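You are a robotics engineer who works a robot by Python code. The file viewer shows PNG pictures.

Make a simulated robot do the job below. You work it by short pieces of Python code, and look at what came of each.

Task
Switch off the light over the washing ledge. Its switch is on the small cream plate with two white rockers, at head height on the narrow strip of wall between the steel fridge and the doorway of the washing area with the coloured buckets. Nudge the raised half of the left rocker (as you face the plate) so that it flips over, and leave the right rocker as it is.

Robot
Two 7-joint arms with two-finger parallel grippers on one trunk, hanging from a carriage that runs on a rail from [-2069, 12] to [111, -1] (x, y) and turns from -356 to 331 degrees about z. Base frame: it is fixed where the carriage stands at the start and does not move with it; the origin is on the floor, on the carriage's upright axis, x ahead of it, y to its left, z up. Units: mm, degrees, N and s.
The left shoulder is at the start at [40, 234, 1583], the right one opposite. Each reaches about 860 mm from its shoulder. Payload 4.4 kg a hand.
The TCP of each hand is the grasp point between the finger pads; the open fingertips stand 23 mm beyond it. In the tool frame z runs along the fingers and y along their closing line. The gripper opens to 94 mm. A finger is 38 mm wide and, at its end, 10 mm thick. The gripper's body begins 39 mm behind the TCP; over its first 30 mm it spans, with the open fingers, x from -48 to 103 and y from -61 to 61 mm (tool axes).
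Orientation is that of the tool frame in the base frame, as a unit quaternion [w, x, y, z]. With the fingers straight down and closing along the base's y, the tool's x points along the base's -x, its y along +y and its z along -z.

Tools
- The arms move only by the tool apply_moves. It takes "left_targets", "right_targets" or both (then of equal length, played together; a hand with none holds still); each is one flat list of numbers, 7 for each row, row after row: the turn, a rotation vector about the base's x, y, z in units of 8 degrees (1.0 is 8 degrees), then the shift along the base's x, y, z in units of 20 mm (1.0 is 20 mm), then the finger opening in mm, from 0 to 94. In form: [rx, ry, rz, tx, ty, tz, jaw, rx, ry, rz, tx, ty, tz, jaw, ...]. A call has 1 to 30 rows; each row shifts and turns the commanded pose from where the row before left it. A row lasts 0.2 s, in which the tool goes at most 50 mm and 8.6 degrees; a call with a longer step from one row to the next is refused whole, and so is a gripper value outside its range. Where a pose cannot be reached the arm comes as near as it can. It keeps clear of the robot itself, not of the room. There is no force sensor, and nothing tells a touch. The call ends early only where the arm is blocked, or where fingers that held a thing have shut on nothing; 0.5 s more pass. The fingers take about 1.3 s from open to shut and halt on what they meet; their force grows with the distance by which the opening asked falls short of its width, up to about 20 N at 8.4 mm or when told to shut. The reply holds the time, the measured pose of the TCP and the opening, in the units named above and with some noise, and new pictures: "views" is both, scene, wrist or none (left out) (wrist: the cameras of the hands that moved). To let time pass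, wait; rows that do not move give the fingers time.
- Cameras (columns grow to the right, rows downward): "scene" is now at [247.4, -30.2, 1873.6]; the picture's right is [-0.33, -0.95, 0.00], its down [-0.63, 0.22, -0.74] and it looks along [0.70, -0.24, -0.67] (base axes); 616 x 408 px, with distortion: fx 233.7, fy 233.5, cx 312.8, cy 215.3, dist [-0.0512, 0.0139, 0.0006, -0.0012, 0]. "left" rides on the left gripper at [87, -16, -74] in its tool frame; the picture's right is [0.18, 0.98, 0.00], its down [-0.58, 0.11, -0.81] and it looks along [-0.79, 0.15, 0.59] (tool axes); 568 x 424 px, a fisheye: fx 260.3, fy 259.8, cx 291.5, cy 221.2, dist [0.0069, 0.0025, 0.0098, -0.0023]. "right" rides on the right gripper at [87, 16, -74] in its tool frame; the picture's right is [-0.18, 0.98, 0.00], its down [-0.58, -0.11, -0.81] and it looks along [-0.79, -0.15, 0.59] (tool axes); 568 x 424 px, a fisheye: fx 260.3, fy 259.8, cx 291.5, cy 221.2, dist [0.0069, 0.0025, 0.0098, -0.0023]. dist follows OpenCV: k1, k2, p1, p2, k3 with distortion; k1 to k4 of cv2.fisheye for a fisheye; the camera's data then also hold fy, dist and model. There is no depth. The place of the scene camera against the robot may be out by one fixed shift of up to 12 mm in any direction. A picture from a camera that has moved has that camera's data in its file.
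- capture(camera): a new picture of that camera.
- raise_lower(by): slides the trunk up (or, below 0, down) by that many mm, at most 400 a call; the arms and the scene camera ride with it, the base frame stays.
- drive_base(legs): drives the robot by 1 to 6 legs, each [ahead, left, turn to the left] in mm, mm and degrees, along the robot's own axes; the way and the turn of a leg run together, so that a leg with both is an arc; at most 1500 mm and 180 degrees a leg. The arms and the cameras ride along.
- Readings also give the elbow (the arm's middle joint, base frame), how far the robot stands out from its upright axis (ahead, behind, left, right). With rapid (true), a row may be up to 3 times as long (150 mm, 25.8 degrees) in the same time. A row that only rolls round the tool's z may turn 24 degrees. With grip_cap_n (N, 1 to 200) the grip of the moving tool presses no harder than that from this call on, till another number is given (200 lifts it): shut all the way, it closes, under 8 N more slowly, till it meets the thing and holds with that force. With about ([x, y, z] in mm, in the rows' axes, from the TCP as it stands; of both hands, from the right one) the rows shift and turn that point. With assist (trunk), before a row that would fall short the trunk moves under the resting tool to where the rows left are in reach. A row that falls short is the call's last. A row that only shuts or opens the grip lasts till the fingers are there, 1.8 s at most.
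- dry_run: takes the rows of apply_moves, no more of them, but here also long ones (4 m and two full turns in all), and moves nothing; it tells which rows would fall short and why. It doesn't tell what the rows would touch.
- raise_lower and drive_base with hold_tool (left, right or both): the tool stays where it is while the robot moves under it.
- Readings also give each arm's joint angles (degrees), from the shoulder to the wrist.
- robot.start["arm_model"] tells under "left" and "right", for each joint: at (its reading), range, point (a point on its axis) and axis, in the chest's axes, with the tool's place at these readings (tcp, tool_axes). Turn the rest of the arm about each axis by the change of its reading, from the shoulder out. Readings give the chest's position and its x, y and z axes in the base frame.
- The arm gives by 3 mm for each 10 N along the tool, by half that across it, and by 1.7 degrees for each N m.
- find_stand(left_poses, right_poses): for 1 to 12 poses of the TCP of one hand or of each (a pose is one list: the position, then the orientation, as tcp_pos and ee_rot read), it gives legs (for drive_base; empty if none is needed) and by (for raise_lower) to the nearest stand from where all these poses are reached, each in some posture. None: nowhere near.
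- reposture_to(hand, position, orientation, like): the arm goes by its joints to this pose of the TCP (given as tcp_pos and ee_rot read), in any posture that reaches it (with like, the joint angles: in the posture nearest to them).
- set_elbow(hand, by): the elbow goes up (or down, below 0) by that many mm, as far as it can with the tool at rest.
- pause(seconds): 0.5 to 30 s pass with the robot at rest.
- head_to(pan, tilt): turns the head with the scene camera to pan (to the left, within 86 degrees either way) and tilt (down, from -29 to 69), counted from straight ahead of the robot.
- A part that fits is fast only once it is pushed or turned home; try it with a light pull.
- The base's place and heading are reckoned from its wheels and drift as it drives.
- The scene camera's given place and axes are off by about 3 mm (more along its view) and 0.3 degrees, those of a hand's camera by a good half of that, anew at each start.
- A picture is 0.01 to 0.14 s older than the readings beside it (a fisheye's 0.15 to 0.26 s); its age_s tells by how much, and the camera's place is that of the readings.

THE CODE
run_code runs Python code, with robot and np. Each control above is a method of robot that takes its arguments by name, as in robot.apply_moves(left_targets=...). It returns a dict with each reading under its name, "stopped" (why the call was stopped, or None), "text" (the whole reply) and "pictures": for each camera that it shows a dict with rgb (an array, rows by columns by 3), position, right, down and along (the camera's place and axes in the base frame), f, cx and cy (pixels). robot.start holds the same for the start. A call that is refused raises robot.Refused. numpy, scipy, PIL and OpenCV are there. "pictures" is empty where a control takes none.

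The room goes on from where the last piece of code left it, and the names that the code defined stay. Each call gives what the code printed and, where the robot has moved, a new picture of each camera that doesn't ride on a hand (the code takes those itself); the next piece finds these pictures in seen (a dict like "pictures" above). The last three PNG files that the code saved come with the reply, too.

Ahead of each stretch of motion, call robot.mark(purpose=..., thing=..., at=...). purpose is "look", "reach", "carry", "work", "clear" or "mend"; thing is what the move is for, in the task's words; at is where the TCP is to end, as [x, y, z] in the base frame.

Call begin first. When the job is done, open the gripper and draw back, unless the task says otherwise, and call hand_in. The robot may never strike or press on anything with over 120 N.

Request:
begin()

```text
The code runs in /workdir/runs/start0.
clock: 0.0
left_tcp_pos: [447.8, -27.0, 1712.4]
left_ee_rot: [0.0, -0.001, 1.0, 0.0]
left_opening: 93.9
left_joint angles: [123.3, 10.8, -86.7, 83.3, 122.0, -102.3, 77.1]
left_elbow: [352.5, 270.7, 1789.9]
right_tcp_pos: [322.0, -313.2, 1000.4]
right_ee_rot: [0.0, 0.001, 1.0, 0.0]
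right_opening: 93.9
right_joint angles: [-0.1, 41.7, -38.1, 96.9, 33.4, -71.4, 34.5]
right_elbow: [63.4, -469.5, 1289.0]
trunk travel left (down, up): [-720.0, 50.0]
robot x, y, heading: [-0.5, -0.3, -0.1]
stands out: [496.0, 94.0, 339.0, 554.0]
chest position: [0.1, 0.1, 1584.0]
chest axes: [[1.0, 0.0, 0.0], [0.0, 1.0, 0.0], [0.0, 0.0, 1.0]]
head pan, tilt: [-19.0, 42.1]
at 0 s; pictures: scene
```

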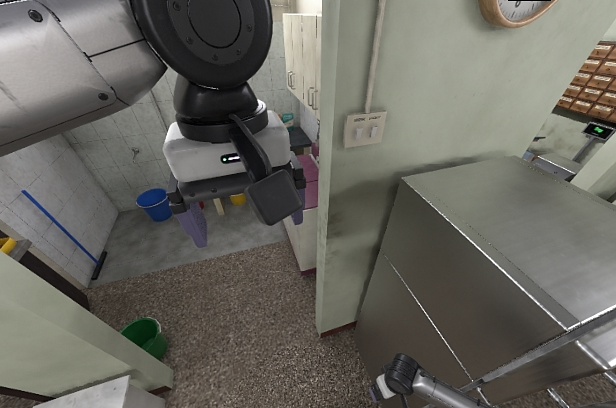

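```python
from PIL import Image
import cv2
print(robot.start.keys())
print(robot.start['arm_model'])
p=robot.start['pictures']['scene']
print({k:v for k,v in p.items() if k!='rgb'})
def crop(p,x0,y0,x1,y1,s,name):
    im=Image.fromarray(p['rgb']).crop((x0,y0,x1,y1)); im=im.resize(((x1-x0)*s,(y1-y0)*s),Image.BICUBIC); im.save(name)
S0=p
crop(p,325,90,405,170,10,'a.png')
L0=robot.capture(camera='left')['pictures']['left']
R0=robot.capture(camera='right')['pictures']['right']
Image.fromarray(L0['rgb']).save('l.png');Image.fromarray(R0['rgb']).save('r.png')
print({k:v for k,v in L0.items() if k!='rgb'})
```

```text
dict_keys(['stopped', 'text', 'clock', 'left_tcp_pos', 'left_ee_rot', 'left_opening', 'left_joint angles', 'left_elbow', 'right_tcp_pos', 'right_ee_rot', 'right_opening', 'right_joint angles', 'right_elbow', 'trunk travel left (down, up)', 'robot x, y, heading', 'stands out', 'chest position', 'chest axes', 'head pan, tilt', 'pictures', 'arm_model'])
{'left': {'at': [123.3, 10.84, -86.74, 83.31, 122.04, -102.28, 77.06], 'range': [[-66.0, 170.0], [-23.0, 147.0], [-147.0, 147.0], [2.0, 144.0], [-164.0, 164.0], [-115.0, 115.0], [-172.0, 172.0]], 'point': [[40.0, 161.4, 0.0], [40.0, 234.4, 0.0], [132.2, 255.5, 60.6], [351.3, 274.1, 206.7], [399.4, 184.4, 245.0], [448.2, -26.3, 292.1], [448.1, -26.3, 237.1]], 'axis': [[0.0, -1.0, 0.0], [-0.5491, 0.0, 0.8358], [-0.8209, -0.1881, -0.5393], [0.5571, -0.0559, -0.8285], [-0.2206, 0.9519, -0.2125], [-0.9742, -0.2256, 0.0004], [0.0005, -0.0001, 1.0]], 'slides': [False, False, False, False, False, False, False], 'tcp': [448.1, -26.3, 130.1], 'tool_axes': [[-1.0, -0.0018, 0.0005], [-0.0018, 1.0, 0.0001], [-0.0005, 0.0001, -1.0]]}, 'right': {'at': [-0.13, 41.72, -38.07, 96.89, 33.41, -71.36, 34.49], 'range': [[-66.0, 170.0], [-23.0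, 147.0], [-147.0, 147.0], [2.0, 144.0], [-164.0, 164.0], [-115.0, 115.0], [-172.0, 172.0]], 'point': [[40.0, -161.4, 0.0], [40.0, -234.3, 0.0], [39.8, -309.1, -83.8], [63.9, -469.2, -292.4], [148.2, -432.2, -350.4], [321.0, -313.4, -421.2], [321.0, -313.5, -476.2]], 'axis': [[0.0, -1.0, 0.0], [-1.0, 0.0, 0.0024], [-0.0018, -0.6655, -0.7464], [0.6178, -0.5876, 0.5225], [0.7809, 0.5367, -0.3197], [0.5667, -0.8239, 0.001], [0.0005, -0.0008, -1.0]], 'slides': [False, False, False, False, False, False, False], 'tcp': [321.1, -313.5, -583.2], 'tool_axes': [[-1.0, -0.0005, -0.0005], [-0.0005, 1.0, -0.0008], [0.0005, -0.0008, -1.0]]}}
{'position': array([ 247.4,  -30.2, 1873.6]), 'right': array([-0.3264, -0.9452,  0.    ]), 'down': array([-0.6331,  0.2186, -0.7426]), 'along': array([ 0.7019, -0.2424, -0.6698]), 'f': 233.7, 'cx': 312.8, 'cy': 215.3, 'fy': 233.5, 'dist': array([-0.0512,  0.0139,  0.0006, -0.0012,  0.    ]), 'model': 'radial', 'age_s': 0.131}
{'position': array([ 362.3,  -42.8, 1787.8]), 'right': array([-0.1849,  0.9828, -0.    ]), 'down': array([0.5824, 0.1095, 0.8055]), 'along': array([ 0.7917,  0.1489, -0.5926]), 'f': 260.3, 'cx': 291.5, 'cy': 221.2, 'fy': 259.8, 'dist': array([ 0.0069,  0.0025,  0.0098, -0.0023]), 'model': 'fisheye', 'age_s': 0.234}
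at 0 s; pictures: a.png, l.png, r.png
```

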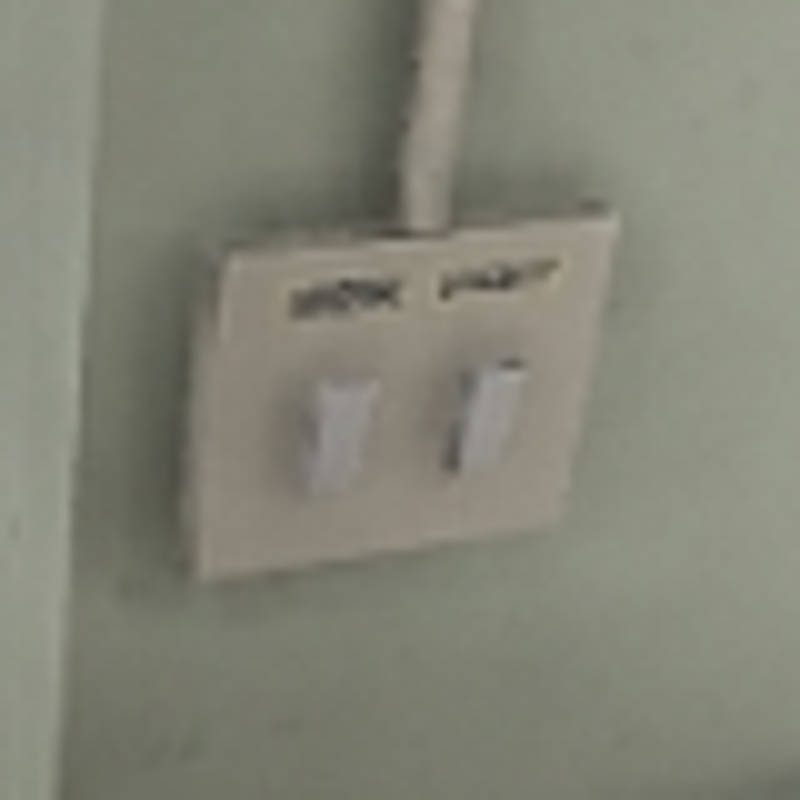

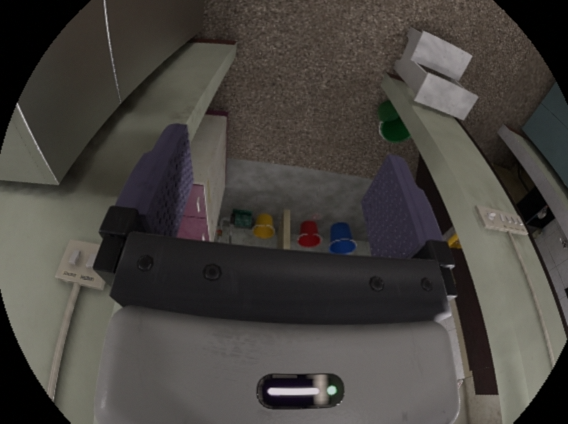

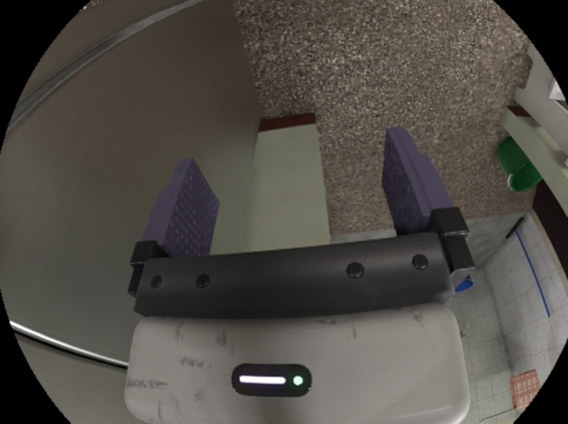

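```python
def ray(p,u,v):
    K=np.array([[p['f'],0,p['cx']],[0,p['fy'],p['cy']],[0,0,1]])
    pt=np.array([[[u,v]]],float)
    if p['model']=='fisheye':
        xd=(u-p['cx'])/p['f']; yd=(v-p['cy'])/p['fy']; td=np.hypot(xd,yd); k=p['dist']; t=td
        for i in range(50):
            t=td/(1+k[0]*t**2+k[1]*t**4+k[2]*t**6+k[3]*t**8)
        c=np.array([np.sin(t)*xd/td,np.sin(t)*yd/td,np.cos(t)])
    else:
        n=cv2.undistortPoints(pt,K,np.array(p['dist']))[0,0]; c=np.array([n[0],n[1],1])
    d=c[0]*p['right']+c[1]*p['down']+c[2]*p['along']
    return np.array(p['position'],float),d/np.linalg.norm(d)
def proj(p,X):
    d=np.array(X,float)-p['position']; c=np.array([d@p['right'],d@p['down'],d@p['along']])
    if p['model']=='fisheye':
        r=np.hypot(c[0],c[1]); t=np.arctan2(r,c[2]); k=p['dist']; td=t*(1+k[0]*t**2+k[1]*t**4+k[2]*t**6+k[3]*t**8)
        return np.array([p['cx']+p['f']*td*c[0]/r,p['cy']+p['fy']*td*c[1]/r])
    K=np.array([[p['f'],0,p['cx']],[0,p['fy'],p['cy']],[0,0,1]])
    return cv2.projectPoints(c[None],np.zeros(3),np.zeros(3),K,np.array(p['dist']))[0][0,0]
def tri(rs):
    A=np.zeros((3,3));b=np.zeros(3)
    for o,d in rs:
        M=np.eye(3)-np.outer(d,d);A+=M;b+=M@o
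    X=np.linalg.solve(A,b)
    return X,[np.linalg.norm(np.cross(X-o,d)) for o,d in rs]
def onz(p,u,v,z=0):
    o,d=ray(p,u,v); return o+d*(z-o[2])/d[2]
def onx(p,u,v,x):
    o,d=ray(p,u,v); return o+d*(x-o[0])/d[0]
np.set_printoptions(precision=2,suppress=True)
crop(L0,45,225,125,305,10,'b.png')
crop(S0,280,230,440,400,5,'c.png')
crop(S0,0,0,616,408,2,'d.png')
print(onz(S0,321,338),onz(S0,355,328))
print(onz(R0,315,114),onz(R0,260,120))
print(onz(L0,236,41),onz(L0,192,39))
```

```text
[ 868.89 -311.67    0.  ] [ 850.94 -590.36   -0.  ]
[ 866.65 -305.39    0.  ] [ 850.91 -565.25    0.  ]
[ 854.36 -320.57    0.  ] [ 856.79 -624.1     0.  ]
at 0 s; pictures: b.png, c.png, d.png
```

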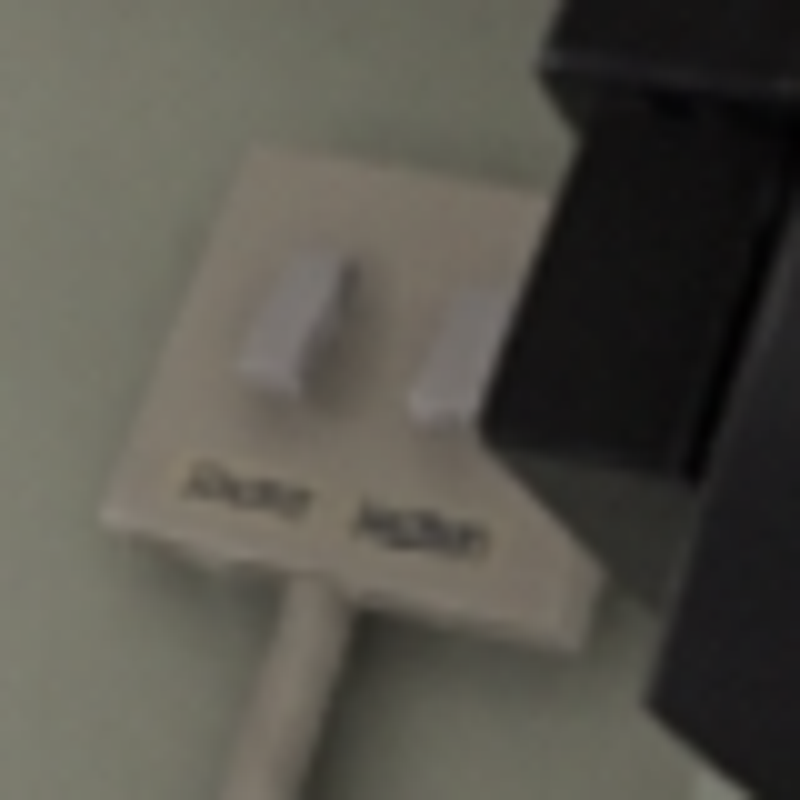

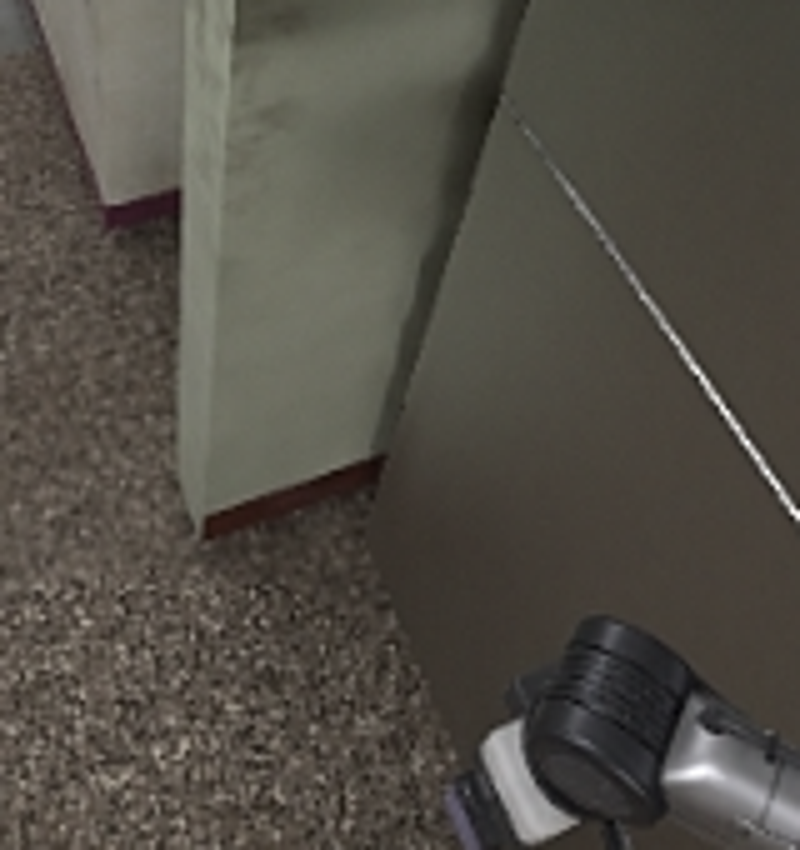

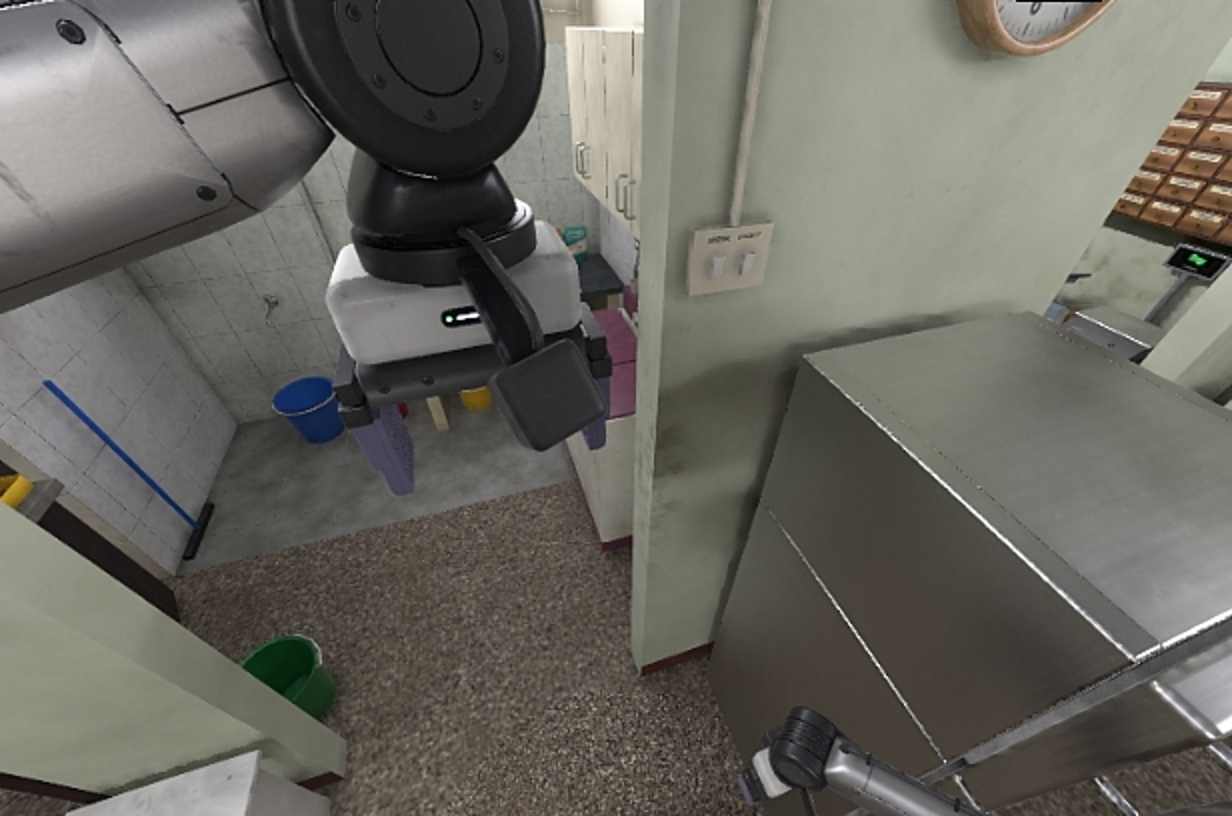

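```python
def cs(X,Y): return (325+X/10-.5,90+Y/10-.5)
def cl(X,Y): return (45+X/10-.5,225+Y/10-.5)
for n,a,b in [('TL',(225,255),(580,655)),('TR',(620,213),(100,518)),('BR',(562,522),(255,148)),('rr',(492,420),(285,320)),('lr',(342,435),(460,355)),('cond',(425,235),(320,585))]:
    print(n,tri([ray(S0,*cs(*a)),ray(L0,*cl(*b))]))
for x in (830,845,860):
  print(x)
  for n,a in [('TL',(225,255)),('TR',(620,213)),('BR',(562,522)),('BL',(200,580)),('lr',(342,435)),('rr',(492,420))]:
    print(n,onx(S0,*cs(*a),x))
print('fridge top corner',onx(S0,402,178,830), onx(S0,402,178,800))
print('door edge',onx(S0,335,100,860),onx(S0,324,280,860))
print(tri([ray(S0,402,178),ray(L0,58,184)]))
```

```text
TL (array([ 833.72, -331.73, 1654.36]), [np.float64(0.046848716252960124), np.float64(0.04684871625304816)])
TR (array([ 806.44, -439.88, 1661.1 ]), [np.float64(2.98137810196164), np.float64(2.9813781019619072)])
BR (array([ 801.69, -436.25, 1573.91]), [np.float64(2.164726422386836), np.float64(2.1647264223863263)])
rr (array([ 783.92, -393.68, 1617.84]), [np.float64(1.7325461225222882), np.float64(1.7325461225224323)])
lr (array([ 785.1 , -348.53, 1617.99]), [np.float64(2.6636598721220817), np.float64(2.663659872121947)])
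cond (array([ 806.5 , -378.39, 1662.07]), [np.float64(1.9400104209249496), np.float64(1.9400104209248912)])
830
TL [ 830.   -329.78 1655.79]
TR [ 830.   -454.77 1655.11]
BR [ 830.   -455.56 1561.11]
BL [ 830.   -331.33 1560.36]
lr [ 830.   -373.18 1599.58]
rr [ 830.   -423.58 1597.81]
845
TL [ 845.   -337.49 1650.18]
TR [ 845.   -465.7  1649.49]
BR [ 845.   -466.51 1553.06]
BL [ 845.   -339.08 1552.29]
lr [ 845.   -382.01 1592.53]
rr [ 845.   -433.71 1590.71]
860
TL [ 860.   -345.2  1644.58]
TR [ 860.   -476.63 1643.86]
BR [ 860.   -477.46 1545.02]
BL [ 860.   -346.83 1544.23]
lr [ 860.   -390.84 1585.47]
rr [ 860.   -443.84 1583.61]
fridge top corner [ 830.   -581.83 1401.19] [ 800.   -553.42 1425.52]
door edge [ 860.   -305.15 1688.64] [ 860.   -303.01  821.22]
(array([ 734.88, -491.74, 1478.38]), [np.float64(0.0453225950158215), np.float64(0.0453225950152634)])
at 0 s; pictures: none, as the robot has not moved
```

```python
from scipy.spatial.transform import Rotation as Rot
# fridge bottom edge on floor
print(onz(S0,354,338),onz(S0,371,398))
print(onz(R0,260,105),onz(R0,235,10))
print(onz(L0,203,25),onz(L0,204,3))
for z in (1350,1400,1450): print(z,onz(S0,402,178,z),onz(S0,568,330,z),onz(S0,515,156,z))
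q=Rot.from_euler('y',-90,degrees=True)*Rot.from_quat([0,1,0,0])
def wxyz(r): 
    x=r.as_quat(); return [float(x[3]),float(x[0]),float(x[1]),float(x[2])]
print(wxyz(q))
print(robot.find_stand(right_poses=[[680,-370,1600]+wxyz(q),[830,-380,1600]+wxyz(q)])['text'])
print(robot.find_stand(left_poses=[[680,-370,1600]+wxyz(q),[830,-380,1600]+wxyz(q)])['text'])
n=18
d=(np.array([680,-370,1600])-np.array([322,-313.2,1000.4]))/20/n
rows=[0,-90/8/n,0,*d,0]*n+[0,0,0,1.5,0,0,0]*5
r=robot.dry_run(right_targets=rows); print(r)
```

```text
[ 785.21 -549.45    0.  ] [ 406.87 -487.7     0.  ]
[ 771.07 -544.08    0.  ] [ 324.06 -529.25    0.  ]
[ 753.73 -549.9     0.  ] [ 600.84 -550.48    0.  ]
1350 [ 893.13 -641.61 1350.  ] [ 247.66 -635.36 1350.  ] [  883.79 -1301.76  1350.  ]
1400 [ 831.47 -583.22 1400.  ] [ 247.64 -577.57 1400.  ] [  823.02 -1180.34  1400.  ]
1450 [ 769.81 -524.84 1450.  ] [ 247.61 -519.78 1450.  ] [  762.25 -1058.91  1450.  ]
[0.7071067811865475, 0.0, 0.7071067811865476, 0.0]
legs: [[80.7, -0.5, 0.0]]
by: 0.0
legs: [[107.7, -0.6, 0.0], [0.0, 0.0, -60.0]]
by: 0.0
{'stopped': None, 'text': 'every row is in reach', 'every row is in reach': '', 'pictures': {}}
at 0 s; pictures: scene
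```

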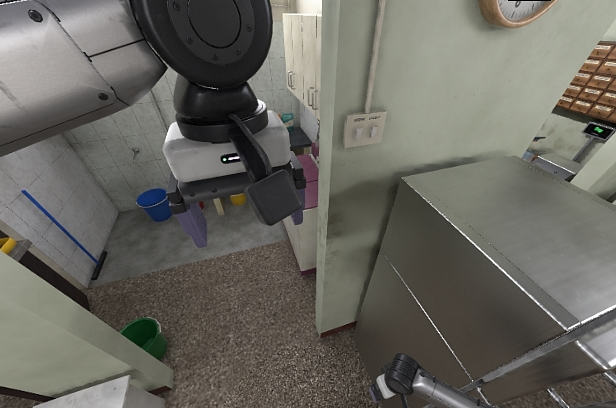

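```python
crop(S0,436,278,616,408,6,'a.png')
crop(R0,0,0,300,424,3,'b.png')
AM=robot.start['arm_model']
def fk(hand,qs,chest=np.array([0,0,1584.])):
    m=AM[hand]; R=np.eye(3); t=np.zeros(3); pts=[];axs=[]
    for i in range(7):
        p=np.array(m['point'][i]);a=np.array(m['axis'][i]);a=a/np.linalg.norm(a)
        pts.append(R@p+t+chest);axs.append(R@a)
        Ri=Rot.from_rotvec(a*np.radians(qs[i]-m['at'][i])).as_matrix()
        t=t+R@(p-Ri@p);R=R@Ri
    return R@np.array(m['tcp'])+t+chest,R@np.array(m['tool_axes']).T,np.array(pts),np.array(axs)
def ikstep(hand,qs,P,Rm,chest=np.array([0,0,1584.])):
    qs=np.array(qs,float)
    for it in range(30):
        p,R,pts,axs=fk(hand,qs,chest)
        e=np.r_[(P-p)/1000,Rot.from_matrix(Rm@R.T).as_rotvec()*0.3]
        J=np.array([np.r_[np.cross(a,p-o)/1000,a*0.3] for o,a in zip(pts,axs)]).T
        qs+=np.degrees(J.T@np.linalg.solve(J@J.T+1e-5*np.eye(6),e))
    return qs
q0=robot.start['right_joint angles']
Rd=Rot.from_quat([0,1,0,0])
def sim(way,q=q0,n=6):
    for (a,pa),(b,pb) in zip(way[:-1],way[1:]):
        for s in np.linspace(0,1,n*4+1)[1:]:
            P=np.array(a)*(1-s)+np.array(b)*s; Rm=(Rot.from_euler('y',-(pa*(1-s)+pb*s),degrees=True)*Rd).as_matrix()
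            q=ikstep('right',q,P,Rm)
            if round(s*n*4)%4==0:
                f=fk('right',q);print(P,'elb',f[2][3],'wr',f[2][5],q.round())
sim([([322,-313,1000],0),([680,-370,1600],90)],n=10)
print()
sim([([322,-313,1000],0),([480,-200,1200],45),([680,-370,1600],90)],n=5)
```

```text
[ 357.8 -318.7 1060. ] elb [  67.23 -488.44 1308.47] wr [ 332.44 -318.73 1220.  ] [  0.  45. -35. 106.  31. -71.  37.]
[ 393.6 -324.4 1120. ] elb [  74.21 -503.23 1323.71] wr [ 343.52 -324.43 1274.06] [  2.  48. -31. 112.  30. -71.  40.]
[ 429.4 -330.1 1180. ] elb [  85.22 -513.4  1336.4 ] wr [ 355.83 -330.13 1324.33] [  4.  50. -28. 117.  28. -71.  41.]
[ 465.2 -335.8 1240. ] elb [ 100.29 -519.23 1346.46] wr [ 369.96 -335.83 1371.05] [  8.  51. -24. 120.  27. -70.  41.]
[ 501.  -341.5 1300. ] elb [ 119.65 -520.85 1354.24] wr [ 386.43 -341.53 1414.53] [ 12.  52. -22. 121.  26. -68.  40.]
[ 536.8 -347.2 1360. ] elb [ 143.51 -518.36 1360.75] wr [ 405.73 -347.23 1455.2 ] [ 18.  51. -20. 121.  25. -66.  39.]
[ 572.6 -352.9 1420. ] elb [ 171.68 -511.88 1367.53] wr [ 428.25 -352.93 1493.53] [ 25.  49. -19. 118.  24. -63.  37.]
[ 608.4 -358.6 1480. ] elb [ 203.47 -501.55 1376.38] wr [ 454.32 -358.63 1530.04] [ 32.  47. -19. 114.  22. -59.  35.]
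[ 644.2 -364.3 1540. ] elb [ 237.79 -487.52 1389.04] wr [ 484.19 -364.33 1565.33] [ 39.  44. -19. 108.  20. -54.  33.]
[ 680. -370. 1600.] elb [ 273.4  -469.92 1407.22] wr [ 518.   -370.03 1599.99] [ 47.  41. -19. 101.  18. -47.  30.]

[ 353.6 -290.4 1040. ] elb [  68.47 -467.33 1290.51] wr [ 328.23 -290.43 1200.  ] [  1.  41. -37. 104.  27. -71.  39.]
[ 385.2 -267.8 1080. ] elb [  76.38 -460.92 1286.4 ] wr [ 335.11 -267.83 1234.06] [  2.  40. -36. 109.  21. -72.  42.]
[ 416.8 -245.2 1120. ] elb [  88.47 -449.72 1279.88] wr [ 343.23 -245.23 1264.33] [  4.  38. -36. 113.  14. -72.  44.]
[ 448.4 -222.6 1160. ] elb [ 104.62 -434.41 1272.51] wr [ 353.15 -222.63 1291.04] [  7.  35. -36. 115.   7. -72.  46.]
[ 480. -200. 1200.] elb [ 124.45 -415.73 1265.88] wr [ 365.43 -200.03 1314.53] [ 10.  32. -36. 116.   1. -71.  47.]
[ 520. -234. 1280.] elb [ 149.93 -440.15 1289.4 ] wr [ 388.92 -234.03 1375.2 ] [ 16.  36. -32. 120.   4. -70.  45.]
[ 560. -268. 1360.] elb [ 177.72 -459.47 1316.46] wr [ 415.64 -268.03 1433.52] [ 22.  39. -27. 120.   8. -66.  43.]
[ 600. -302. 1440.] elb [ 206.87 -472.52 1345.98] wr [ 445.92 -302.03 1490.04] [ 29.  41. -24. 117.  11. -61.  40.]
[ 640. -336. 1520.] elb [ 237.86 -478.34 1377.74] wr [ 479.99 -336.03 1545.32] [ 38.  42. -22. 110.  15. -55.  37.]
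[ 680. -370. 1600.] elb [ 271.24 -476.78 1413.77] wr [ 518.   -370.03 1599.98] [ 48.  42. -21. 101.  18. -46.  32.]
at 0 s; pictures: a.png, b.png
```

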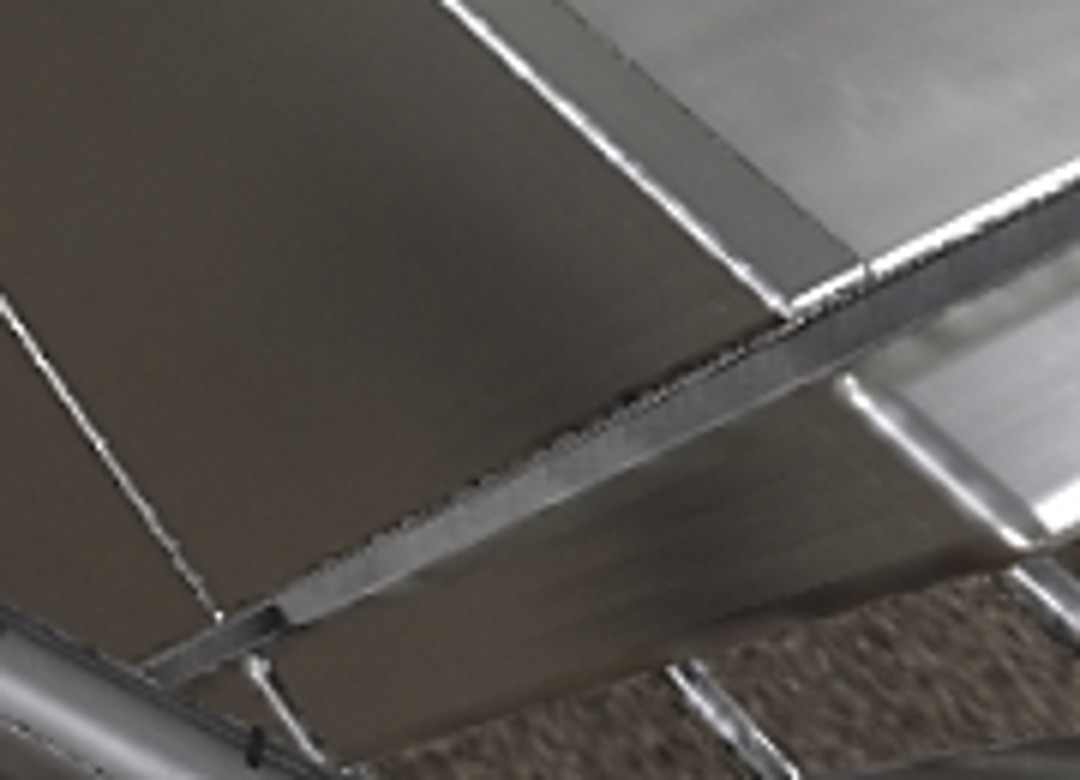

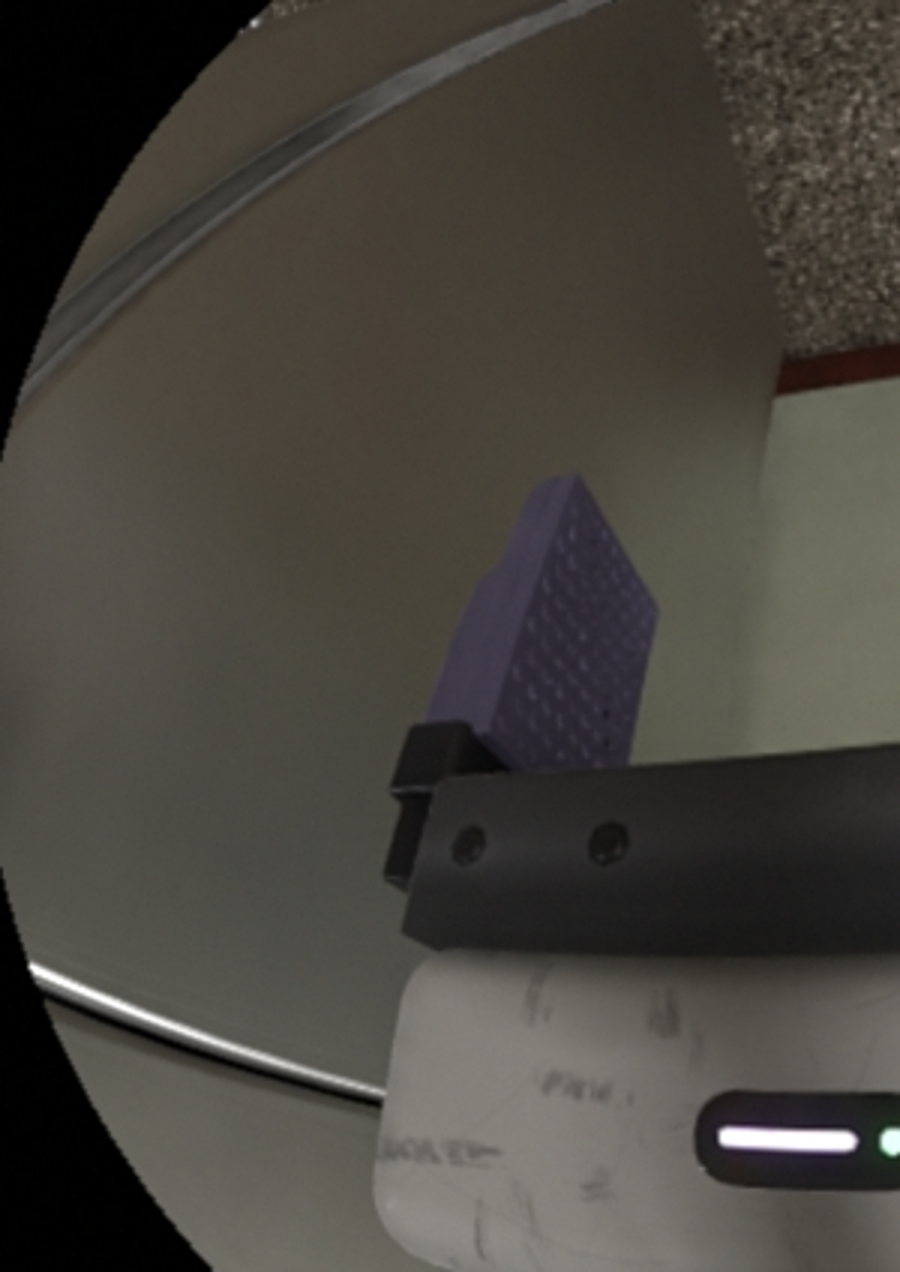

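```python
from scipy.optimize import least_squares
def ony(p,u,v,y):
    o,d=ray(p,u,v); return o+d*(y-o[1])/d[1]
print('door top corner',ony(S0,436+1030/6,278+545/6,-548),'handle',ony(S0,436+1075/6,278+630/6,-580),ony(S0,436+790/6,278+775/6,-580))
def boxd(p,lo,hi): return np.linalg.norm(np.maximum(0,np.maximum(np.array(lo)-p,p-np.array(hi))))
Ppre=np.array([715,-368,1615.]); Rpre=Rot.from_euler('y',-102,degrees=True)*Rd
for ey in (-300,-340,-380):
    def res(q):
        p,R,pts,_=fk('right',q)
        return np.r_[p-Ppre,Rot.from_matrix(Rpre.as_matrix()@R.T).as_rotvec()*300,pts[3][1]-ey]
    s=least_squares(res,[47,20,-5,95,10,-40,10]); qe=s.x
    print(ey,qe,s.cost)
    if ey==-300: qlike=qe
    for t in np.linspace(0,1,11):
        p,R,pts,_=fk('right',np.array(q0)*(1-t)+qe*t)
        a=np.array([322,-313,1000.]);u=(Ppre-a)/np.linalg.norm(Ppre-a)
        print(p.round(),'elb',pts[3].round(),'off',np.linalg.norm(np.cross(p-a,u)).round(),'clear',round(boxd(pts[3],[150,-1200,0],[800,-545,1430])))
```

```text
door top corner [ 183.02 -548.   1419.28] handle [ 159.99 -580.   1378.15] [ 141.89 -580.   1241.53]
-300 [ 47.01   9.13  11.57  91.72  23.28 -39.93 -17.53] 2.0251663277614495e-20
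[ 321. -313. 1001.] elb [  64. -469. 1292.] off 1.0 clear 115
[ 403. -301. 1040.] elb [  90. -454. 1283.] off 50.0 clear 109
[ 477. -292. 1089.] elb [ 118. -438. 1278.] off 88.0 clear 112
[ 542. -289. 1148.] elb [ 146. -422. 1276.] off 114.0 clear 123
[ 597. -290. 1213.] elb [ 175. -405. 1278.] off 126.0 clear 140
[ 641. -295. 1282.] elb [ 204. -389. 1283.] off 127.0 clear 156
[ 675. -304. 1354.] elb [ 232. -371. 1291.] off 116.0 clear 174
[ 698. -316. 1424.] elb [ 259. -354. 1303.] off 96.0 clear 191
[ 711. -332. 1492.] elb [ 285. -336. 1317.] off 69.0 clear 209
[ 717. -349. 1556.] elb [ 309. -318. 1335.] off 36.0 clear 227
[ 715. -368. 1615.] elb [ 331. -300. 1355.] off 0.0 clear 245
-340 [ 46.03  16.05   4.04  91.72  20.74 -36.94  -5.68] 7.304158877046844e-24
[ 321. -313. 1001.] elb [  64. -469. 1292.] off 1.0 clear 115
[ 399. -304. 1037.] elb [  90. -457. 1285.] off 47.0 clear 107
[ 470. -299. 1084.] elb [ 116. -445. 1282.] off 84.0 clear 106
[ 534. -297. 1139.] elb [ 143. -433. 1282.] off 109.0 clear 113
[ 589. -298. 1201.] elb [ 170. -420. 1284.] off 123.0 clear 125
[ 634. -303. 1268.] elb [ 197. -407. 1290.] off 125.0 clear 138
[ 669. -311. 1339.] elb [ 224. -394. 1298.] off 117.0 clear 151
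[ 694. -322. 1410.] elb [ 250. -381. 1309.] off 99.0 clear 164
[ 710. -335. 1481.] elb [ 275. -367. 1322.] off 72.0 clear 178
[ 716. -351. 1550.] elb [ 298. -354. 1338.] off 39.0 clear 191
[ 715. -368. 1615.] elb [ 320. -340. 1357.] off 0.0 clear 205
-380 [ 46.03  23.21  -3.91  91.72  16.87 -34.3    7.59] 6.219477791365319e-26
[ 321. -313. 1001.] elb [  64. -469. 1292.] off 1.0 clear 115
[ 396. -309. 1035.] elb [  89. -461. 1288.] off 44.0 clear 104
[ 465. -306. 1079.] elb [ 115. -452. 1287.] off 80.0 clear 99
[ 528. -307. 1132.] elb [ 141. -444. 1288.] off 105.0 clear 102
[ 582. -309. 1191.] elb [ 167. -435. 1292.] off 119.0 clear 110
[ 628. -314. 1257.] elb [ 192. -426. 1299.] off 123.0 clear 119
[ 665. -321. 1327.] elb [ 218. -417. 1308.] off 116.0 clear 128
[ 691. -330. 1399.] elb [ 242. -408. 1319.] off 99.0 clear 137
[ 708. -341. 1472.] elb [ 266. -399. 1333.] off 74.0 clear 146
[ 716. -354. 1544.] elb [ 289. -389. 1349.] off 40.0 clear 156
[ 715. -368. 1615.] elb [ 310. -380. 1367.] off 0.0 clear 165
at 0 s; pictures: none, as the robot has not moved
```

```python
robot.mark(purpose="reach",thing="left rocker of the cream switch plate",at=Ppre.tolist())
r=robot.reposture_to(hand='right',position=Ppre.tolist(),orientation=wxyz(Rpre),like=[float(v) for v in qlike])
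print(r['text'])
R1=robot.capture(camera='right')['pictures']['right']
print({k:v for k,v in R1.items() if k!='rgb'})
crop(R1,0,0,568,424,2,'r.png')
```

```text
clock: 2.4
left_tcp_pos: [447.7, -27.0, 1712.3]
left_ee_rot: [0.0, -0.001, 1.0, 0.0]
left_opening: 93.9
left_joint angles: [123.3, 10.8, -86.7, 83.3, 122.0, -102.3, 77.1]
left_elbow: [352.5, 270.7, 1789.9]
right_tcp_pos: [715.1, -367.7, 1615.5]
right_ee_rot: [0.776, -0.001, 0.631, 0.001]
right_opening: 93.9
right_joint angles: [47.1, 9.2, 11.6, 91.8, 23.2, -40.5, -17.5]
right_elbow: [329.0, -299.3, 1355.5]
trunk travel left (down, up): [-720.0, 50.0]
robot x, y, heading: [-0.5, -0.3, -0.1]
stands out: [741.0, 94.0, 339.0, 429.0]
chest position: [0.1, 0.1, 1584.3]
chest axes: [[1.0, 0.0, 0.0], [0.0, 1.0, 0.0], [0.0, 0.0, 1.0]]
head pan, tilt: [-19.0, 42.1]
{'position': array([ 659.3, -350.8, 1516.3]), 'right': array([-0.04,  0.98,  0.18]), 'down': array([-0.91, -0.11,  0.41]), 'along': array([ 0.42, -0.15,  0.9 ]), 'f': 260.3, 'cx': 291.5, 'cy': 221.2, 'fy': 259.8, 'dist': array([ 0.01,  0.  ,  0.01, -0.  ]), 'model': 'fisheye', 'age_s': 0.2}
at 2 s; pictures: scene, r.png
```

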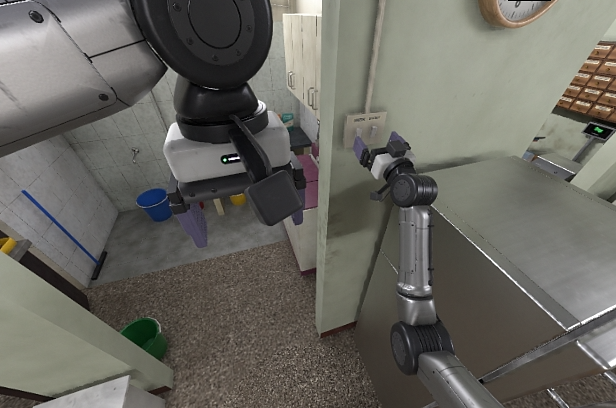

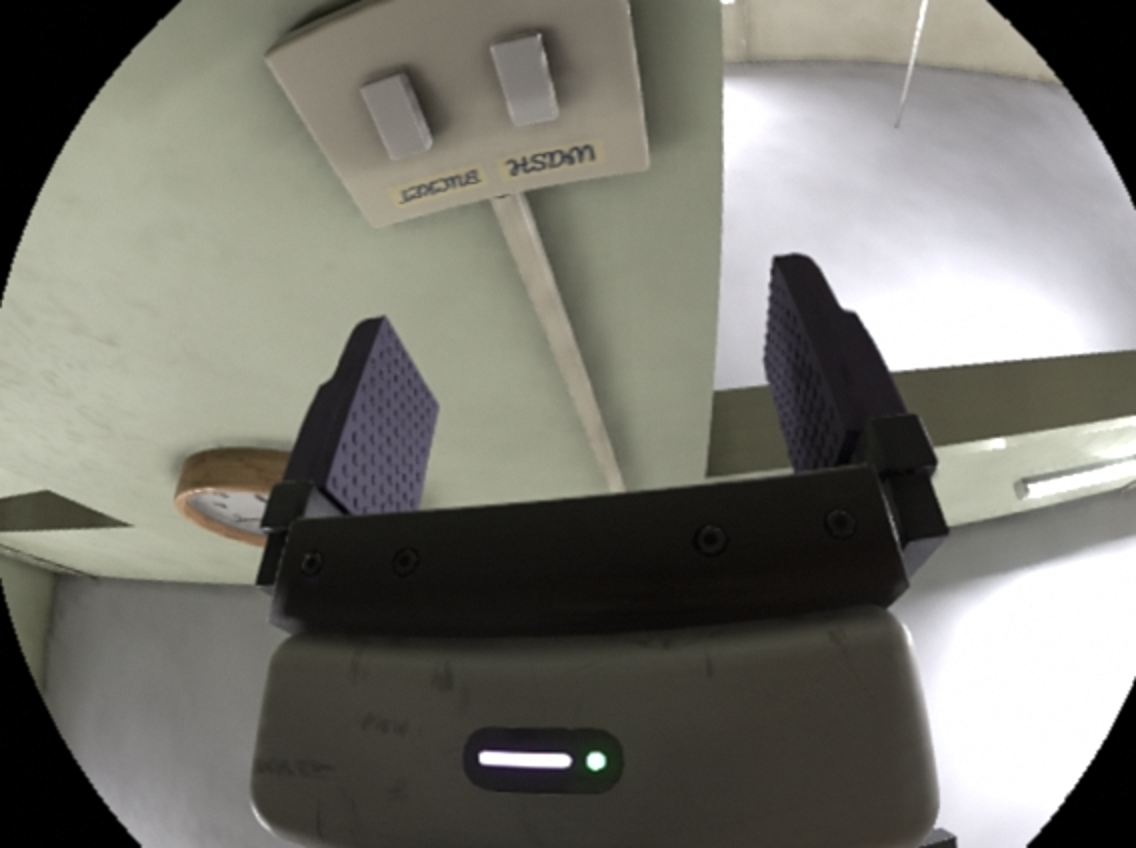

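```python
def avg(cam,n=6):
    ps=[robot.capture(camera=cam)['pictures'][cam] for i in range(n)]
    p=dict(ps[-1]); p['rgb']=np.mean([x['rgb'] for x in ps],0).round().astype(np.uint8)
    for k in ('position','right','down','along'): p[k]=np.mean([x[k] for x in ps],0)
    return p
R1=avg('right'); S1=seen['scene']
crop(R1,170,0,300,90,10,'a.png')
crop(R1,120,0,340,130,6,'b.png')
def c2(X,Y): return (X/2-.5,Y/2-.5)
for n,a,b in [('TL',(225,255),(649,169)),('TR',(620,213),(376,228)),('BR',(562,522),(266,60))]:
    print(n,tri([ray(S0,*cs(*a)),ray(R1,*c2(*b))]))
```

```text
TL (array([ 845.63, -339.15, 1650.41]), [np.float64(1.3461310244037739), np.float64(1.3461310244040192)])
TR (array([ 843.18, -465.08, 1650.09]), [np.float64(0.5785082761773637), np.float64(0.578508276177336)])
BR (array([ 840.96, -464.51, 1555.09]), [np.float64(0.7757338085735694), np.float64(0.7757338085734037)])
at 2 s; pictures: a.png, b.png
```

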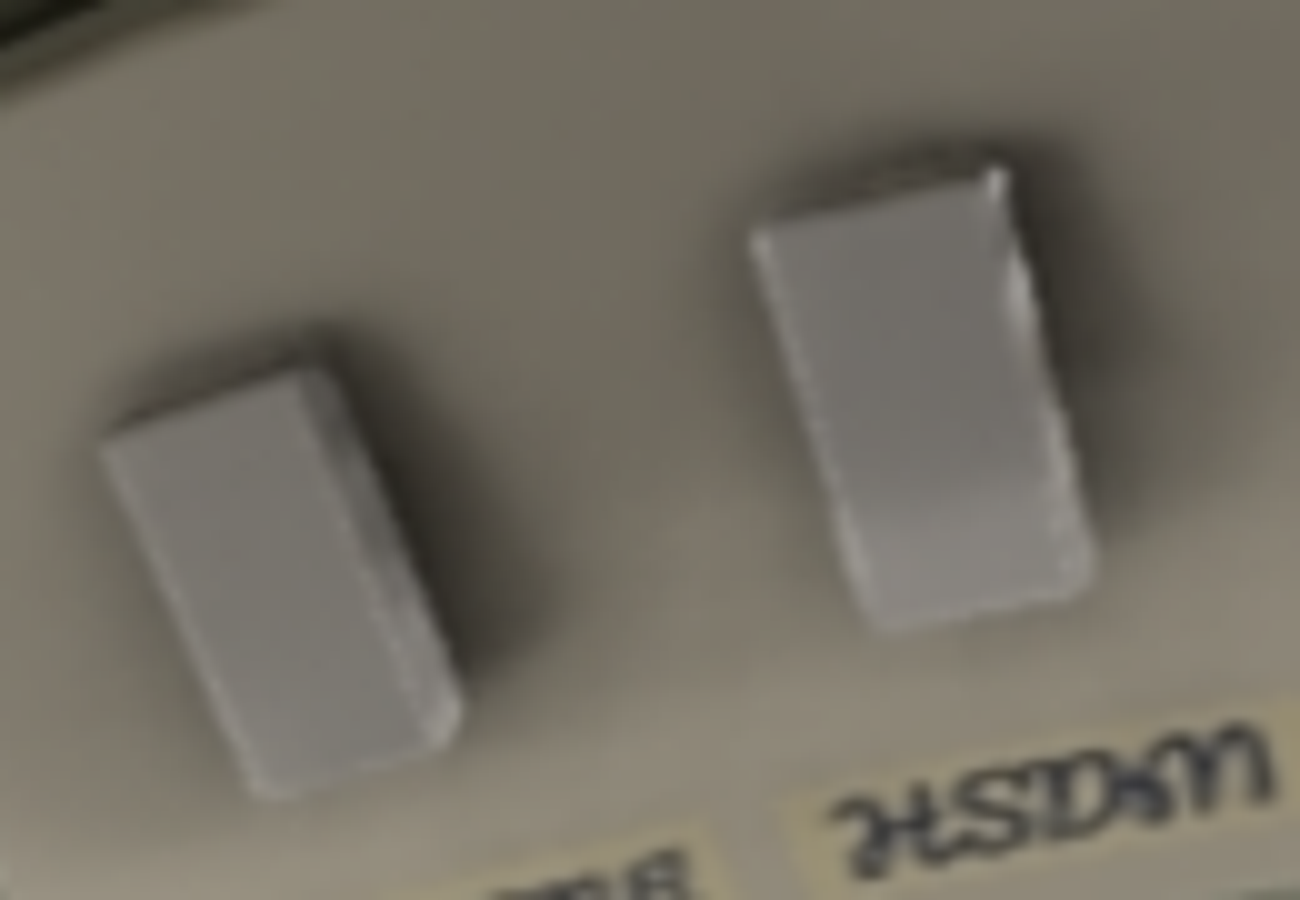

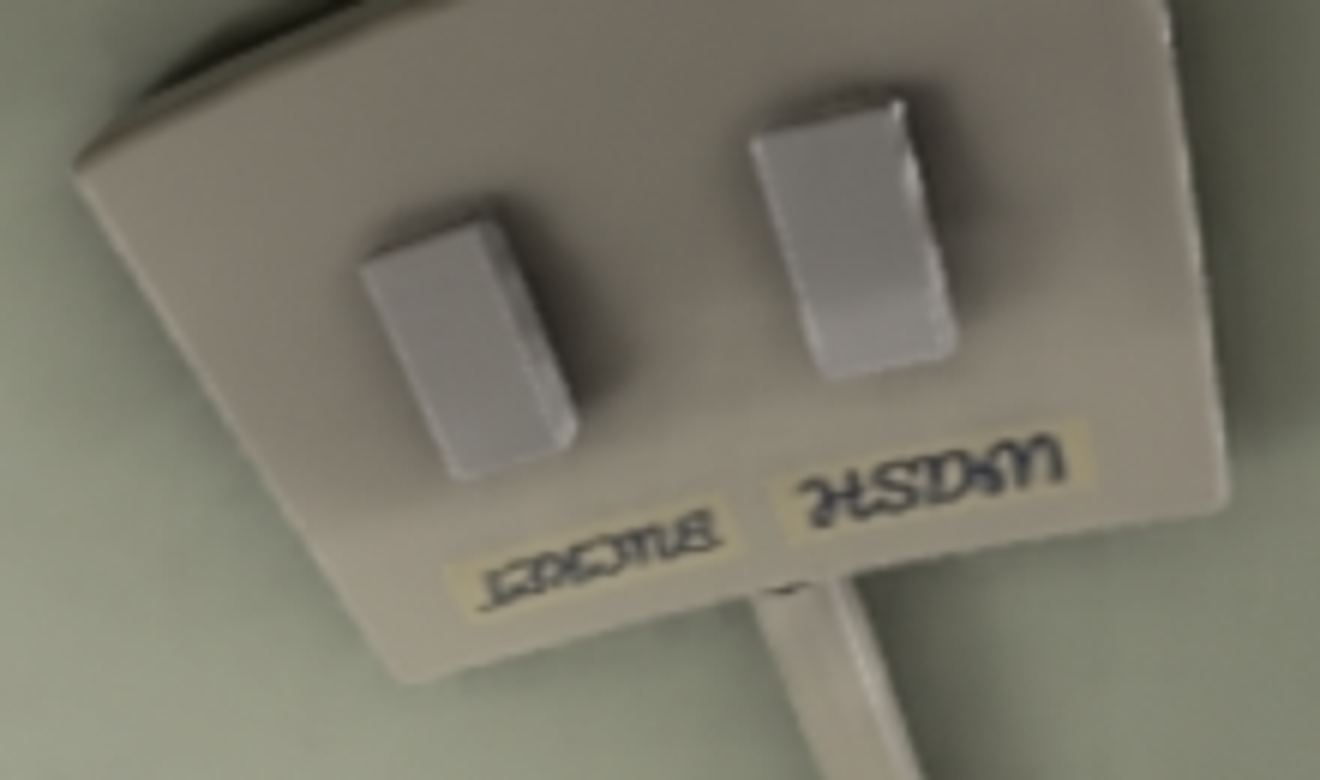

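```python
def projN(p,X):
    d=X-p['position']; c=np.stack([d@p['right'],d@p['down'],d@p['along']],-1)
    if p['model']=='fisheye':
        r=np.hypot(c[...,0],c[...,1]); t=np.arctan2(r,c[...,2]); k=p['dist']; td=t*(1+k[0]*t**2+k[1]*t**4+k[2]*t**6+k[3]*t**8)
        return p['cx']+p['f']*td*c[...,0]/r,p['cy']+p['fy']*td*c[...,1]/r
    x=c[...,0]/c[...,2];y=c[...,1]/c[...,2];k1,k2,p1,p2,k3=p['dist'];r2=x*x+y*y;g=1+k1*r2+k2*r2**2
    return p['cx']+p['f']*(x*g+2*p1*x*y+p2*(r2+2*x*x)),p['cy']+p['fy']*(y*g+p1*(r2+2*y*y)+2*p2*x*y)
def rect(p,x=843,y0=-330,y1=-475,z0=1660,z1=1545,s=7):
    Y,Z=np.meshgrid(y0-np.arange((y0-y1)*s)/s,z0-np.arange((z0-z1)*s)/s)
    u,v=projN(p,np.stack([np.full_like(Y,x),Y,Z],-1))
    return cv2.remap(p['rgb'],u.astype('f4'),v.astype('f4'),cv2.INTER_CUBIC)
def st(a,lo=40,hi=180): return (np.clip((a.astype(float)-lo)/(hi-lo),0,1)*255).astype(np.uint8)
Image.fromarray(st(rect(R1))).save('a.png')
L1=avg('left')
Image.fromarray(np.hstack([st(rect(S0,s=5)),st(rect(L0,s=5),40,150)])).save('b.png')
def ca(X,Y): return (170+X/10-.5,Y/10-.5)
for n,a in [('L bl',(1000,172)),('L br',(752,232)),('L tr',(868,635)),('L tl',(1085,595)),('L tl base',(1098,555)),('R bl',(298,372)),('R bl base',(330,365)),('R br',(100,447)),('R tr',(257,808)),('R tl',(440,750)),('R tl base',(465,705))]:
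    print(n,[onx(R1,*ca(*a),x) for x in (843,838,833)])
```

```text
L bl [array([ 843.  , -370.49, 1581.84]), array([ 838.  , -369.96, 1580.06]), array([ 833.  , -369.42, 1578.28])]
L br [array([ 843.  , -387.99, 1582.02]), array([ 838.  , -386.98, 1580.23]), array([ 833.  , -385.97, 1578.44])]
L tr [array([ 843.  , -389.41, 1617.68]), array([ 838.  , -388.36, 1614.92]), array([ 833.  , -387.3 , 1612.16])]
L tl [array([ 843.  , -372.48, 1618.11]), array([ 838.  , -371.89, 1615.34]), array([ 833.  , -371.3 , 1612.57])]
L tl base [array([ 843.  , -370.75, 1614.76]), array([ 838.  , -370.21, 1612.08]), array([ 833.  , -369.66, 1609.4 ])]
R bl [array([ 843.  , -422.47, 1582.38]), array([ 838.  , -420.52, 1580.58]), array([ 833.  , -418.57, 1578.78])]
R bl base [array([ 843.  , -420.03, 1582.68]), array([ 838.  , -418.15, 1580.87]), array([ 833.  , -416.26, 1579.07])]
R br [array([ 843.  , -439.09, 1582.65]), array([ 838.  , -436.68, 1580.84]), array([ 833.  , -434.28, 1579.04])]
R tr [array([ 843.  , -442.05, 1618.42]), array([ 838.  , -439.56, 1615.64]), array([ 833.  , -437.08, 1612.86])]
R tl [array([ 843.  , -425.31, 1618.2 ]), array([ 838.  , -423.29, 1615.42]), array([ 833.  , -421.26, 1612.65])]
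R tl base [array([ 843.  , -421.74, 1614.73]), array([ 838.  , -419.81, 1612.05]), array([ 833.  , -417.88, 1609.37])]
at 2 s; pictures: a.png, b.png
```

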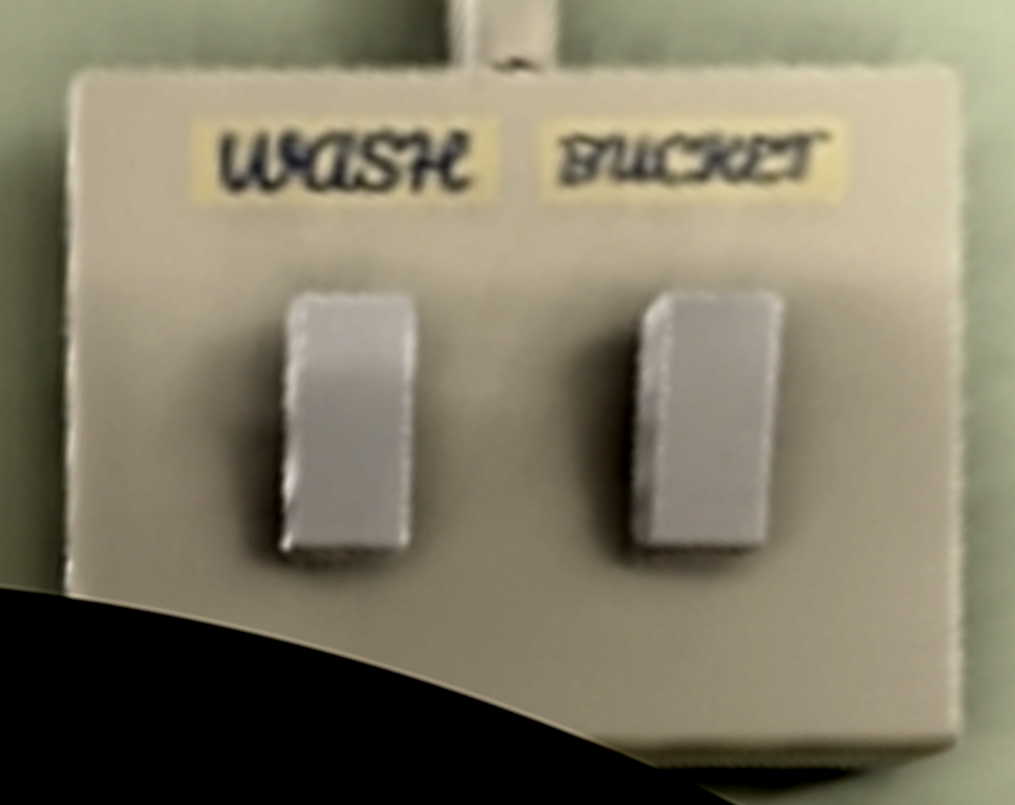

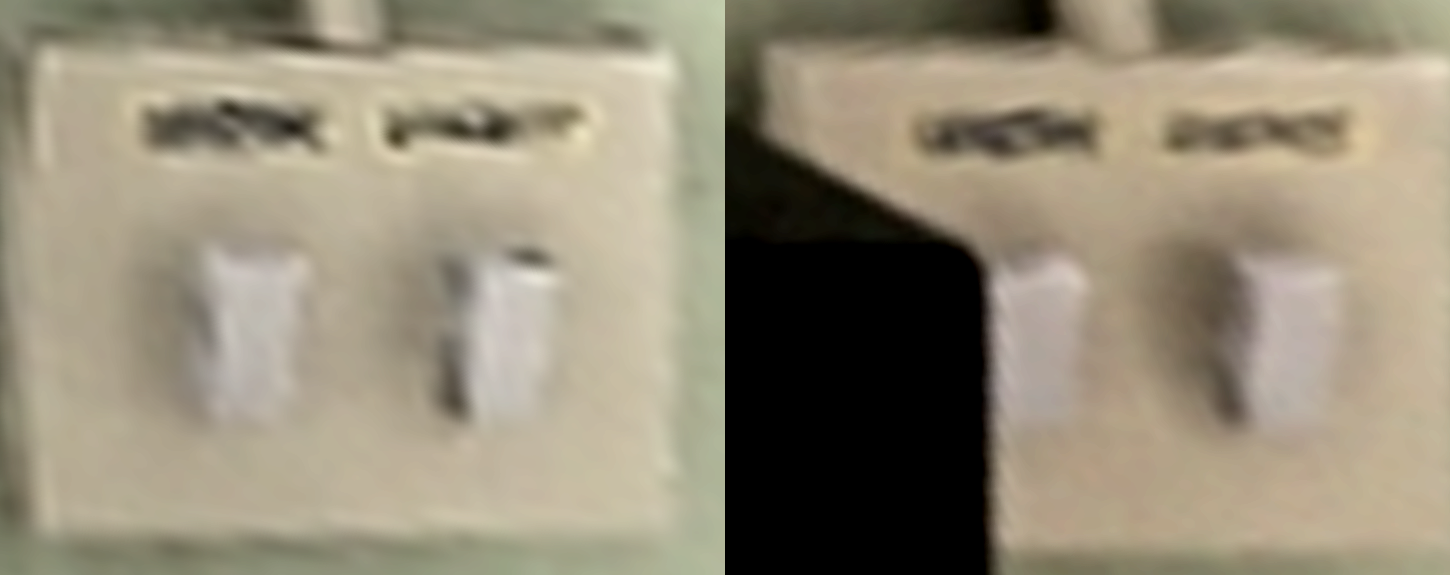

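```python
def tool(r,h='right'):
    q=r[h+'_ee_rot']; return np.array(r[h+'_tcp_pos']),Rot.from_quat([q[1],q[2],q[3],q[0]])
P,Rt=tool(r)
for t in [(19,47,23),(-19,47,23),(19,-47,23),(-19,-47,23)]: print(t,(proj(R1,P+Rt.apply(t))+.5)*2)
cmd=Ppre.copy()
def go(T,fr,jaw,views='none'):
    global cmd
    fr=np.array(fr,float); fr/=fr.sum(); d=(np.array(T,float)-cmd)/20; rows=[]
    js=np.broadcast_to(jaw,len(fr))
    for f,j in zip(fr,js): rows+=[0,0,0,*map(float,d*f),float(j)]
    r=robot.apply_moves(right_targets=rows,views=views); cmd=np.array(T,float)
    print(r['stopped'],r['right_tcp_pos'],r['right_ee_rot'],r['right_opening'],r['right_elbow'],r['chest position'])
    return r
T=[780,-378,1620]
robot.mark(purpose="reach",thing="raised upper half of the left rocker",at=T)
r=go(T,[.7,1,1,1,1,1,.7],0)
R2=avg('right')
crop(R2,0,0,568,424,2,'r.png')
Image.fromarray(st(rect(R2),20,180)).save('a.png')
```

```text
(19, 47, 23) [770.6  250.72]
(-19, 47, 23) [761.72 366.67]
(19, -47, 23) [380.72 311.04]
(-19, -47, 23) [437.26 406.79]
None [780.1, -377.3, 1619.7] [0.776, -0.001, 0.63, 0.001] 0.0 [359.2, -312.8, 1402.4] [0.1, 0.1, 1584.3]
at 4 s; pictures: scene, r.png, a.png
```

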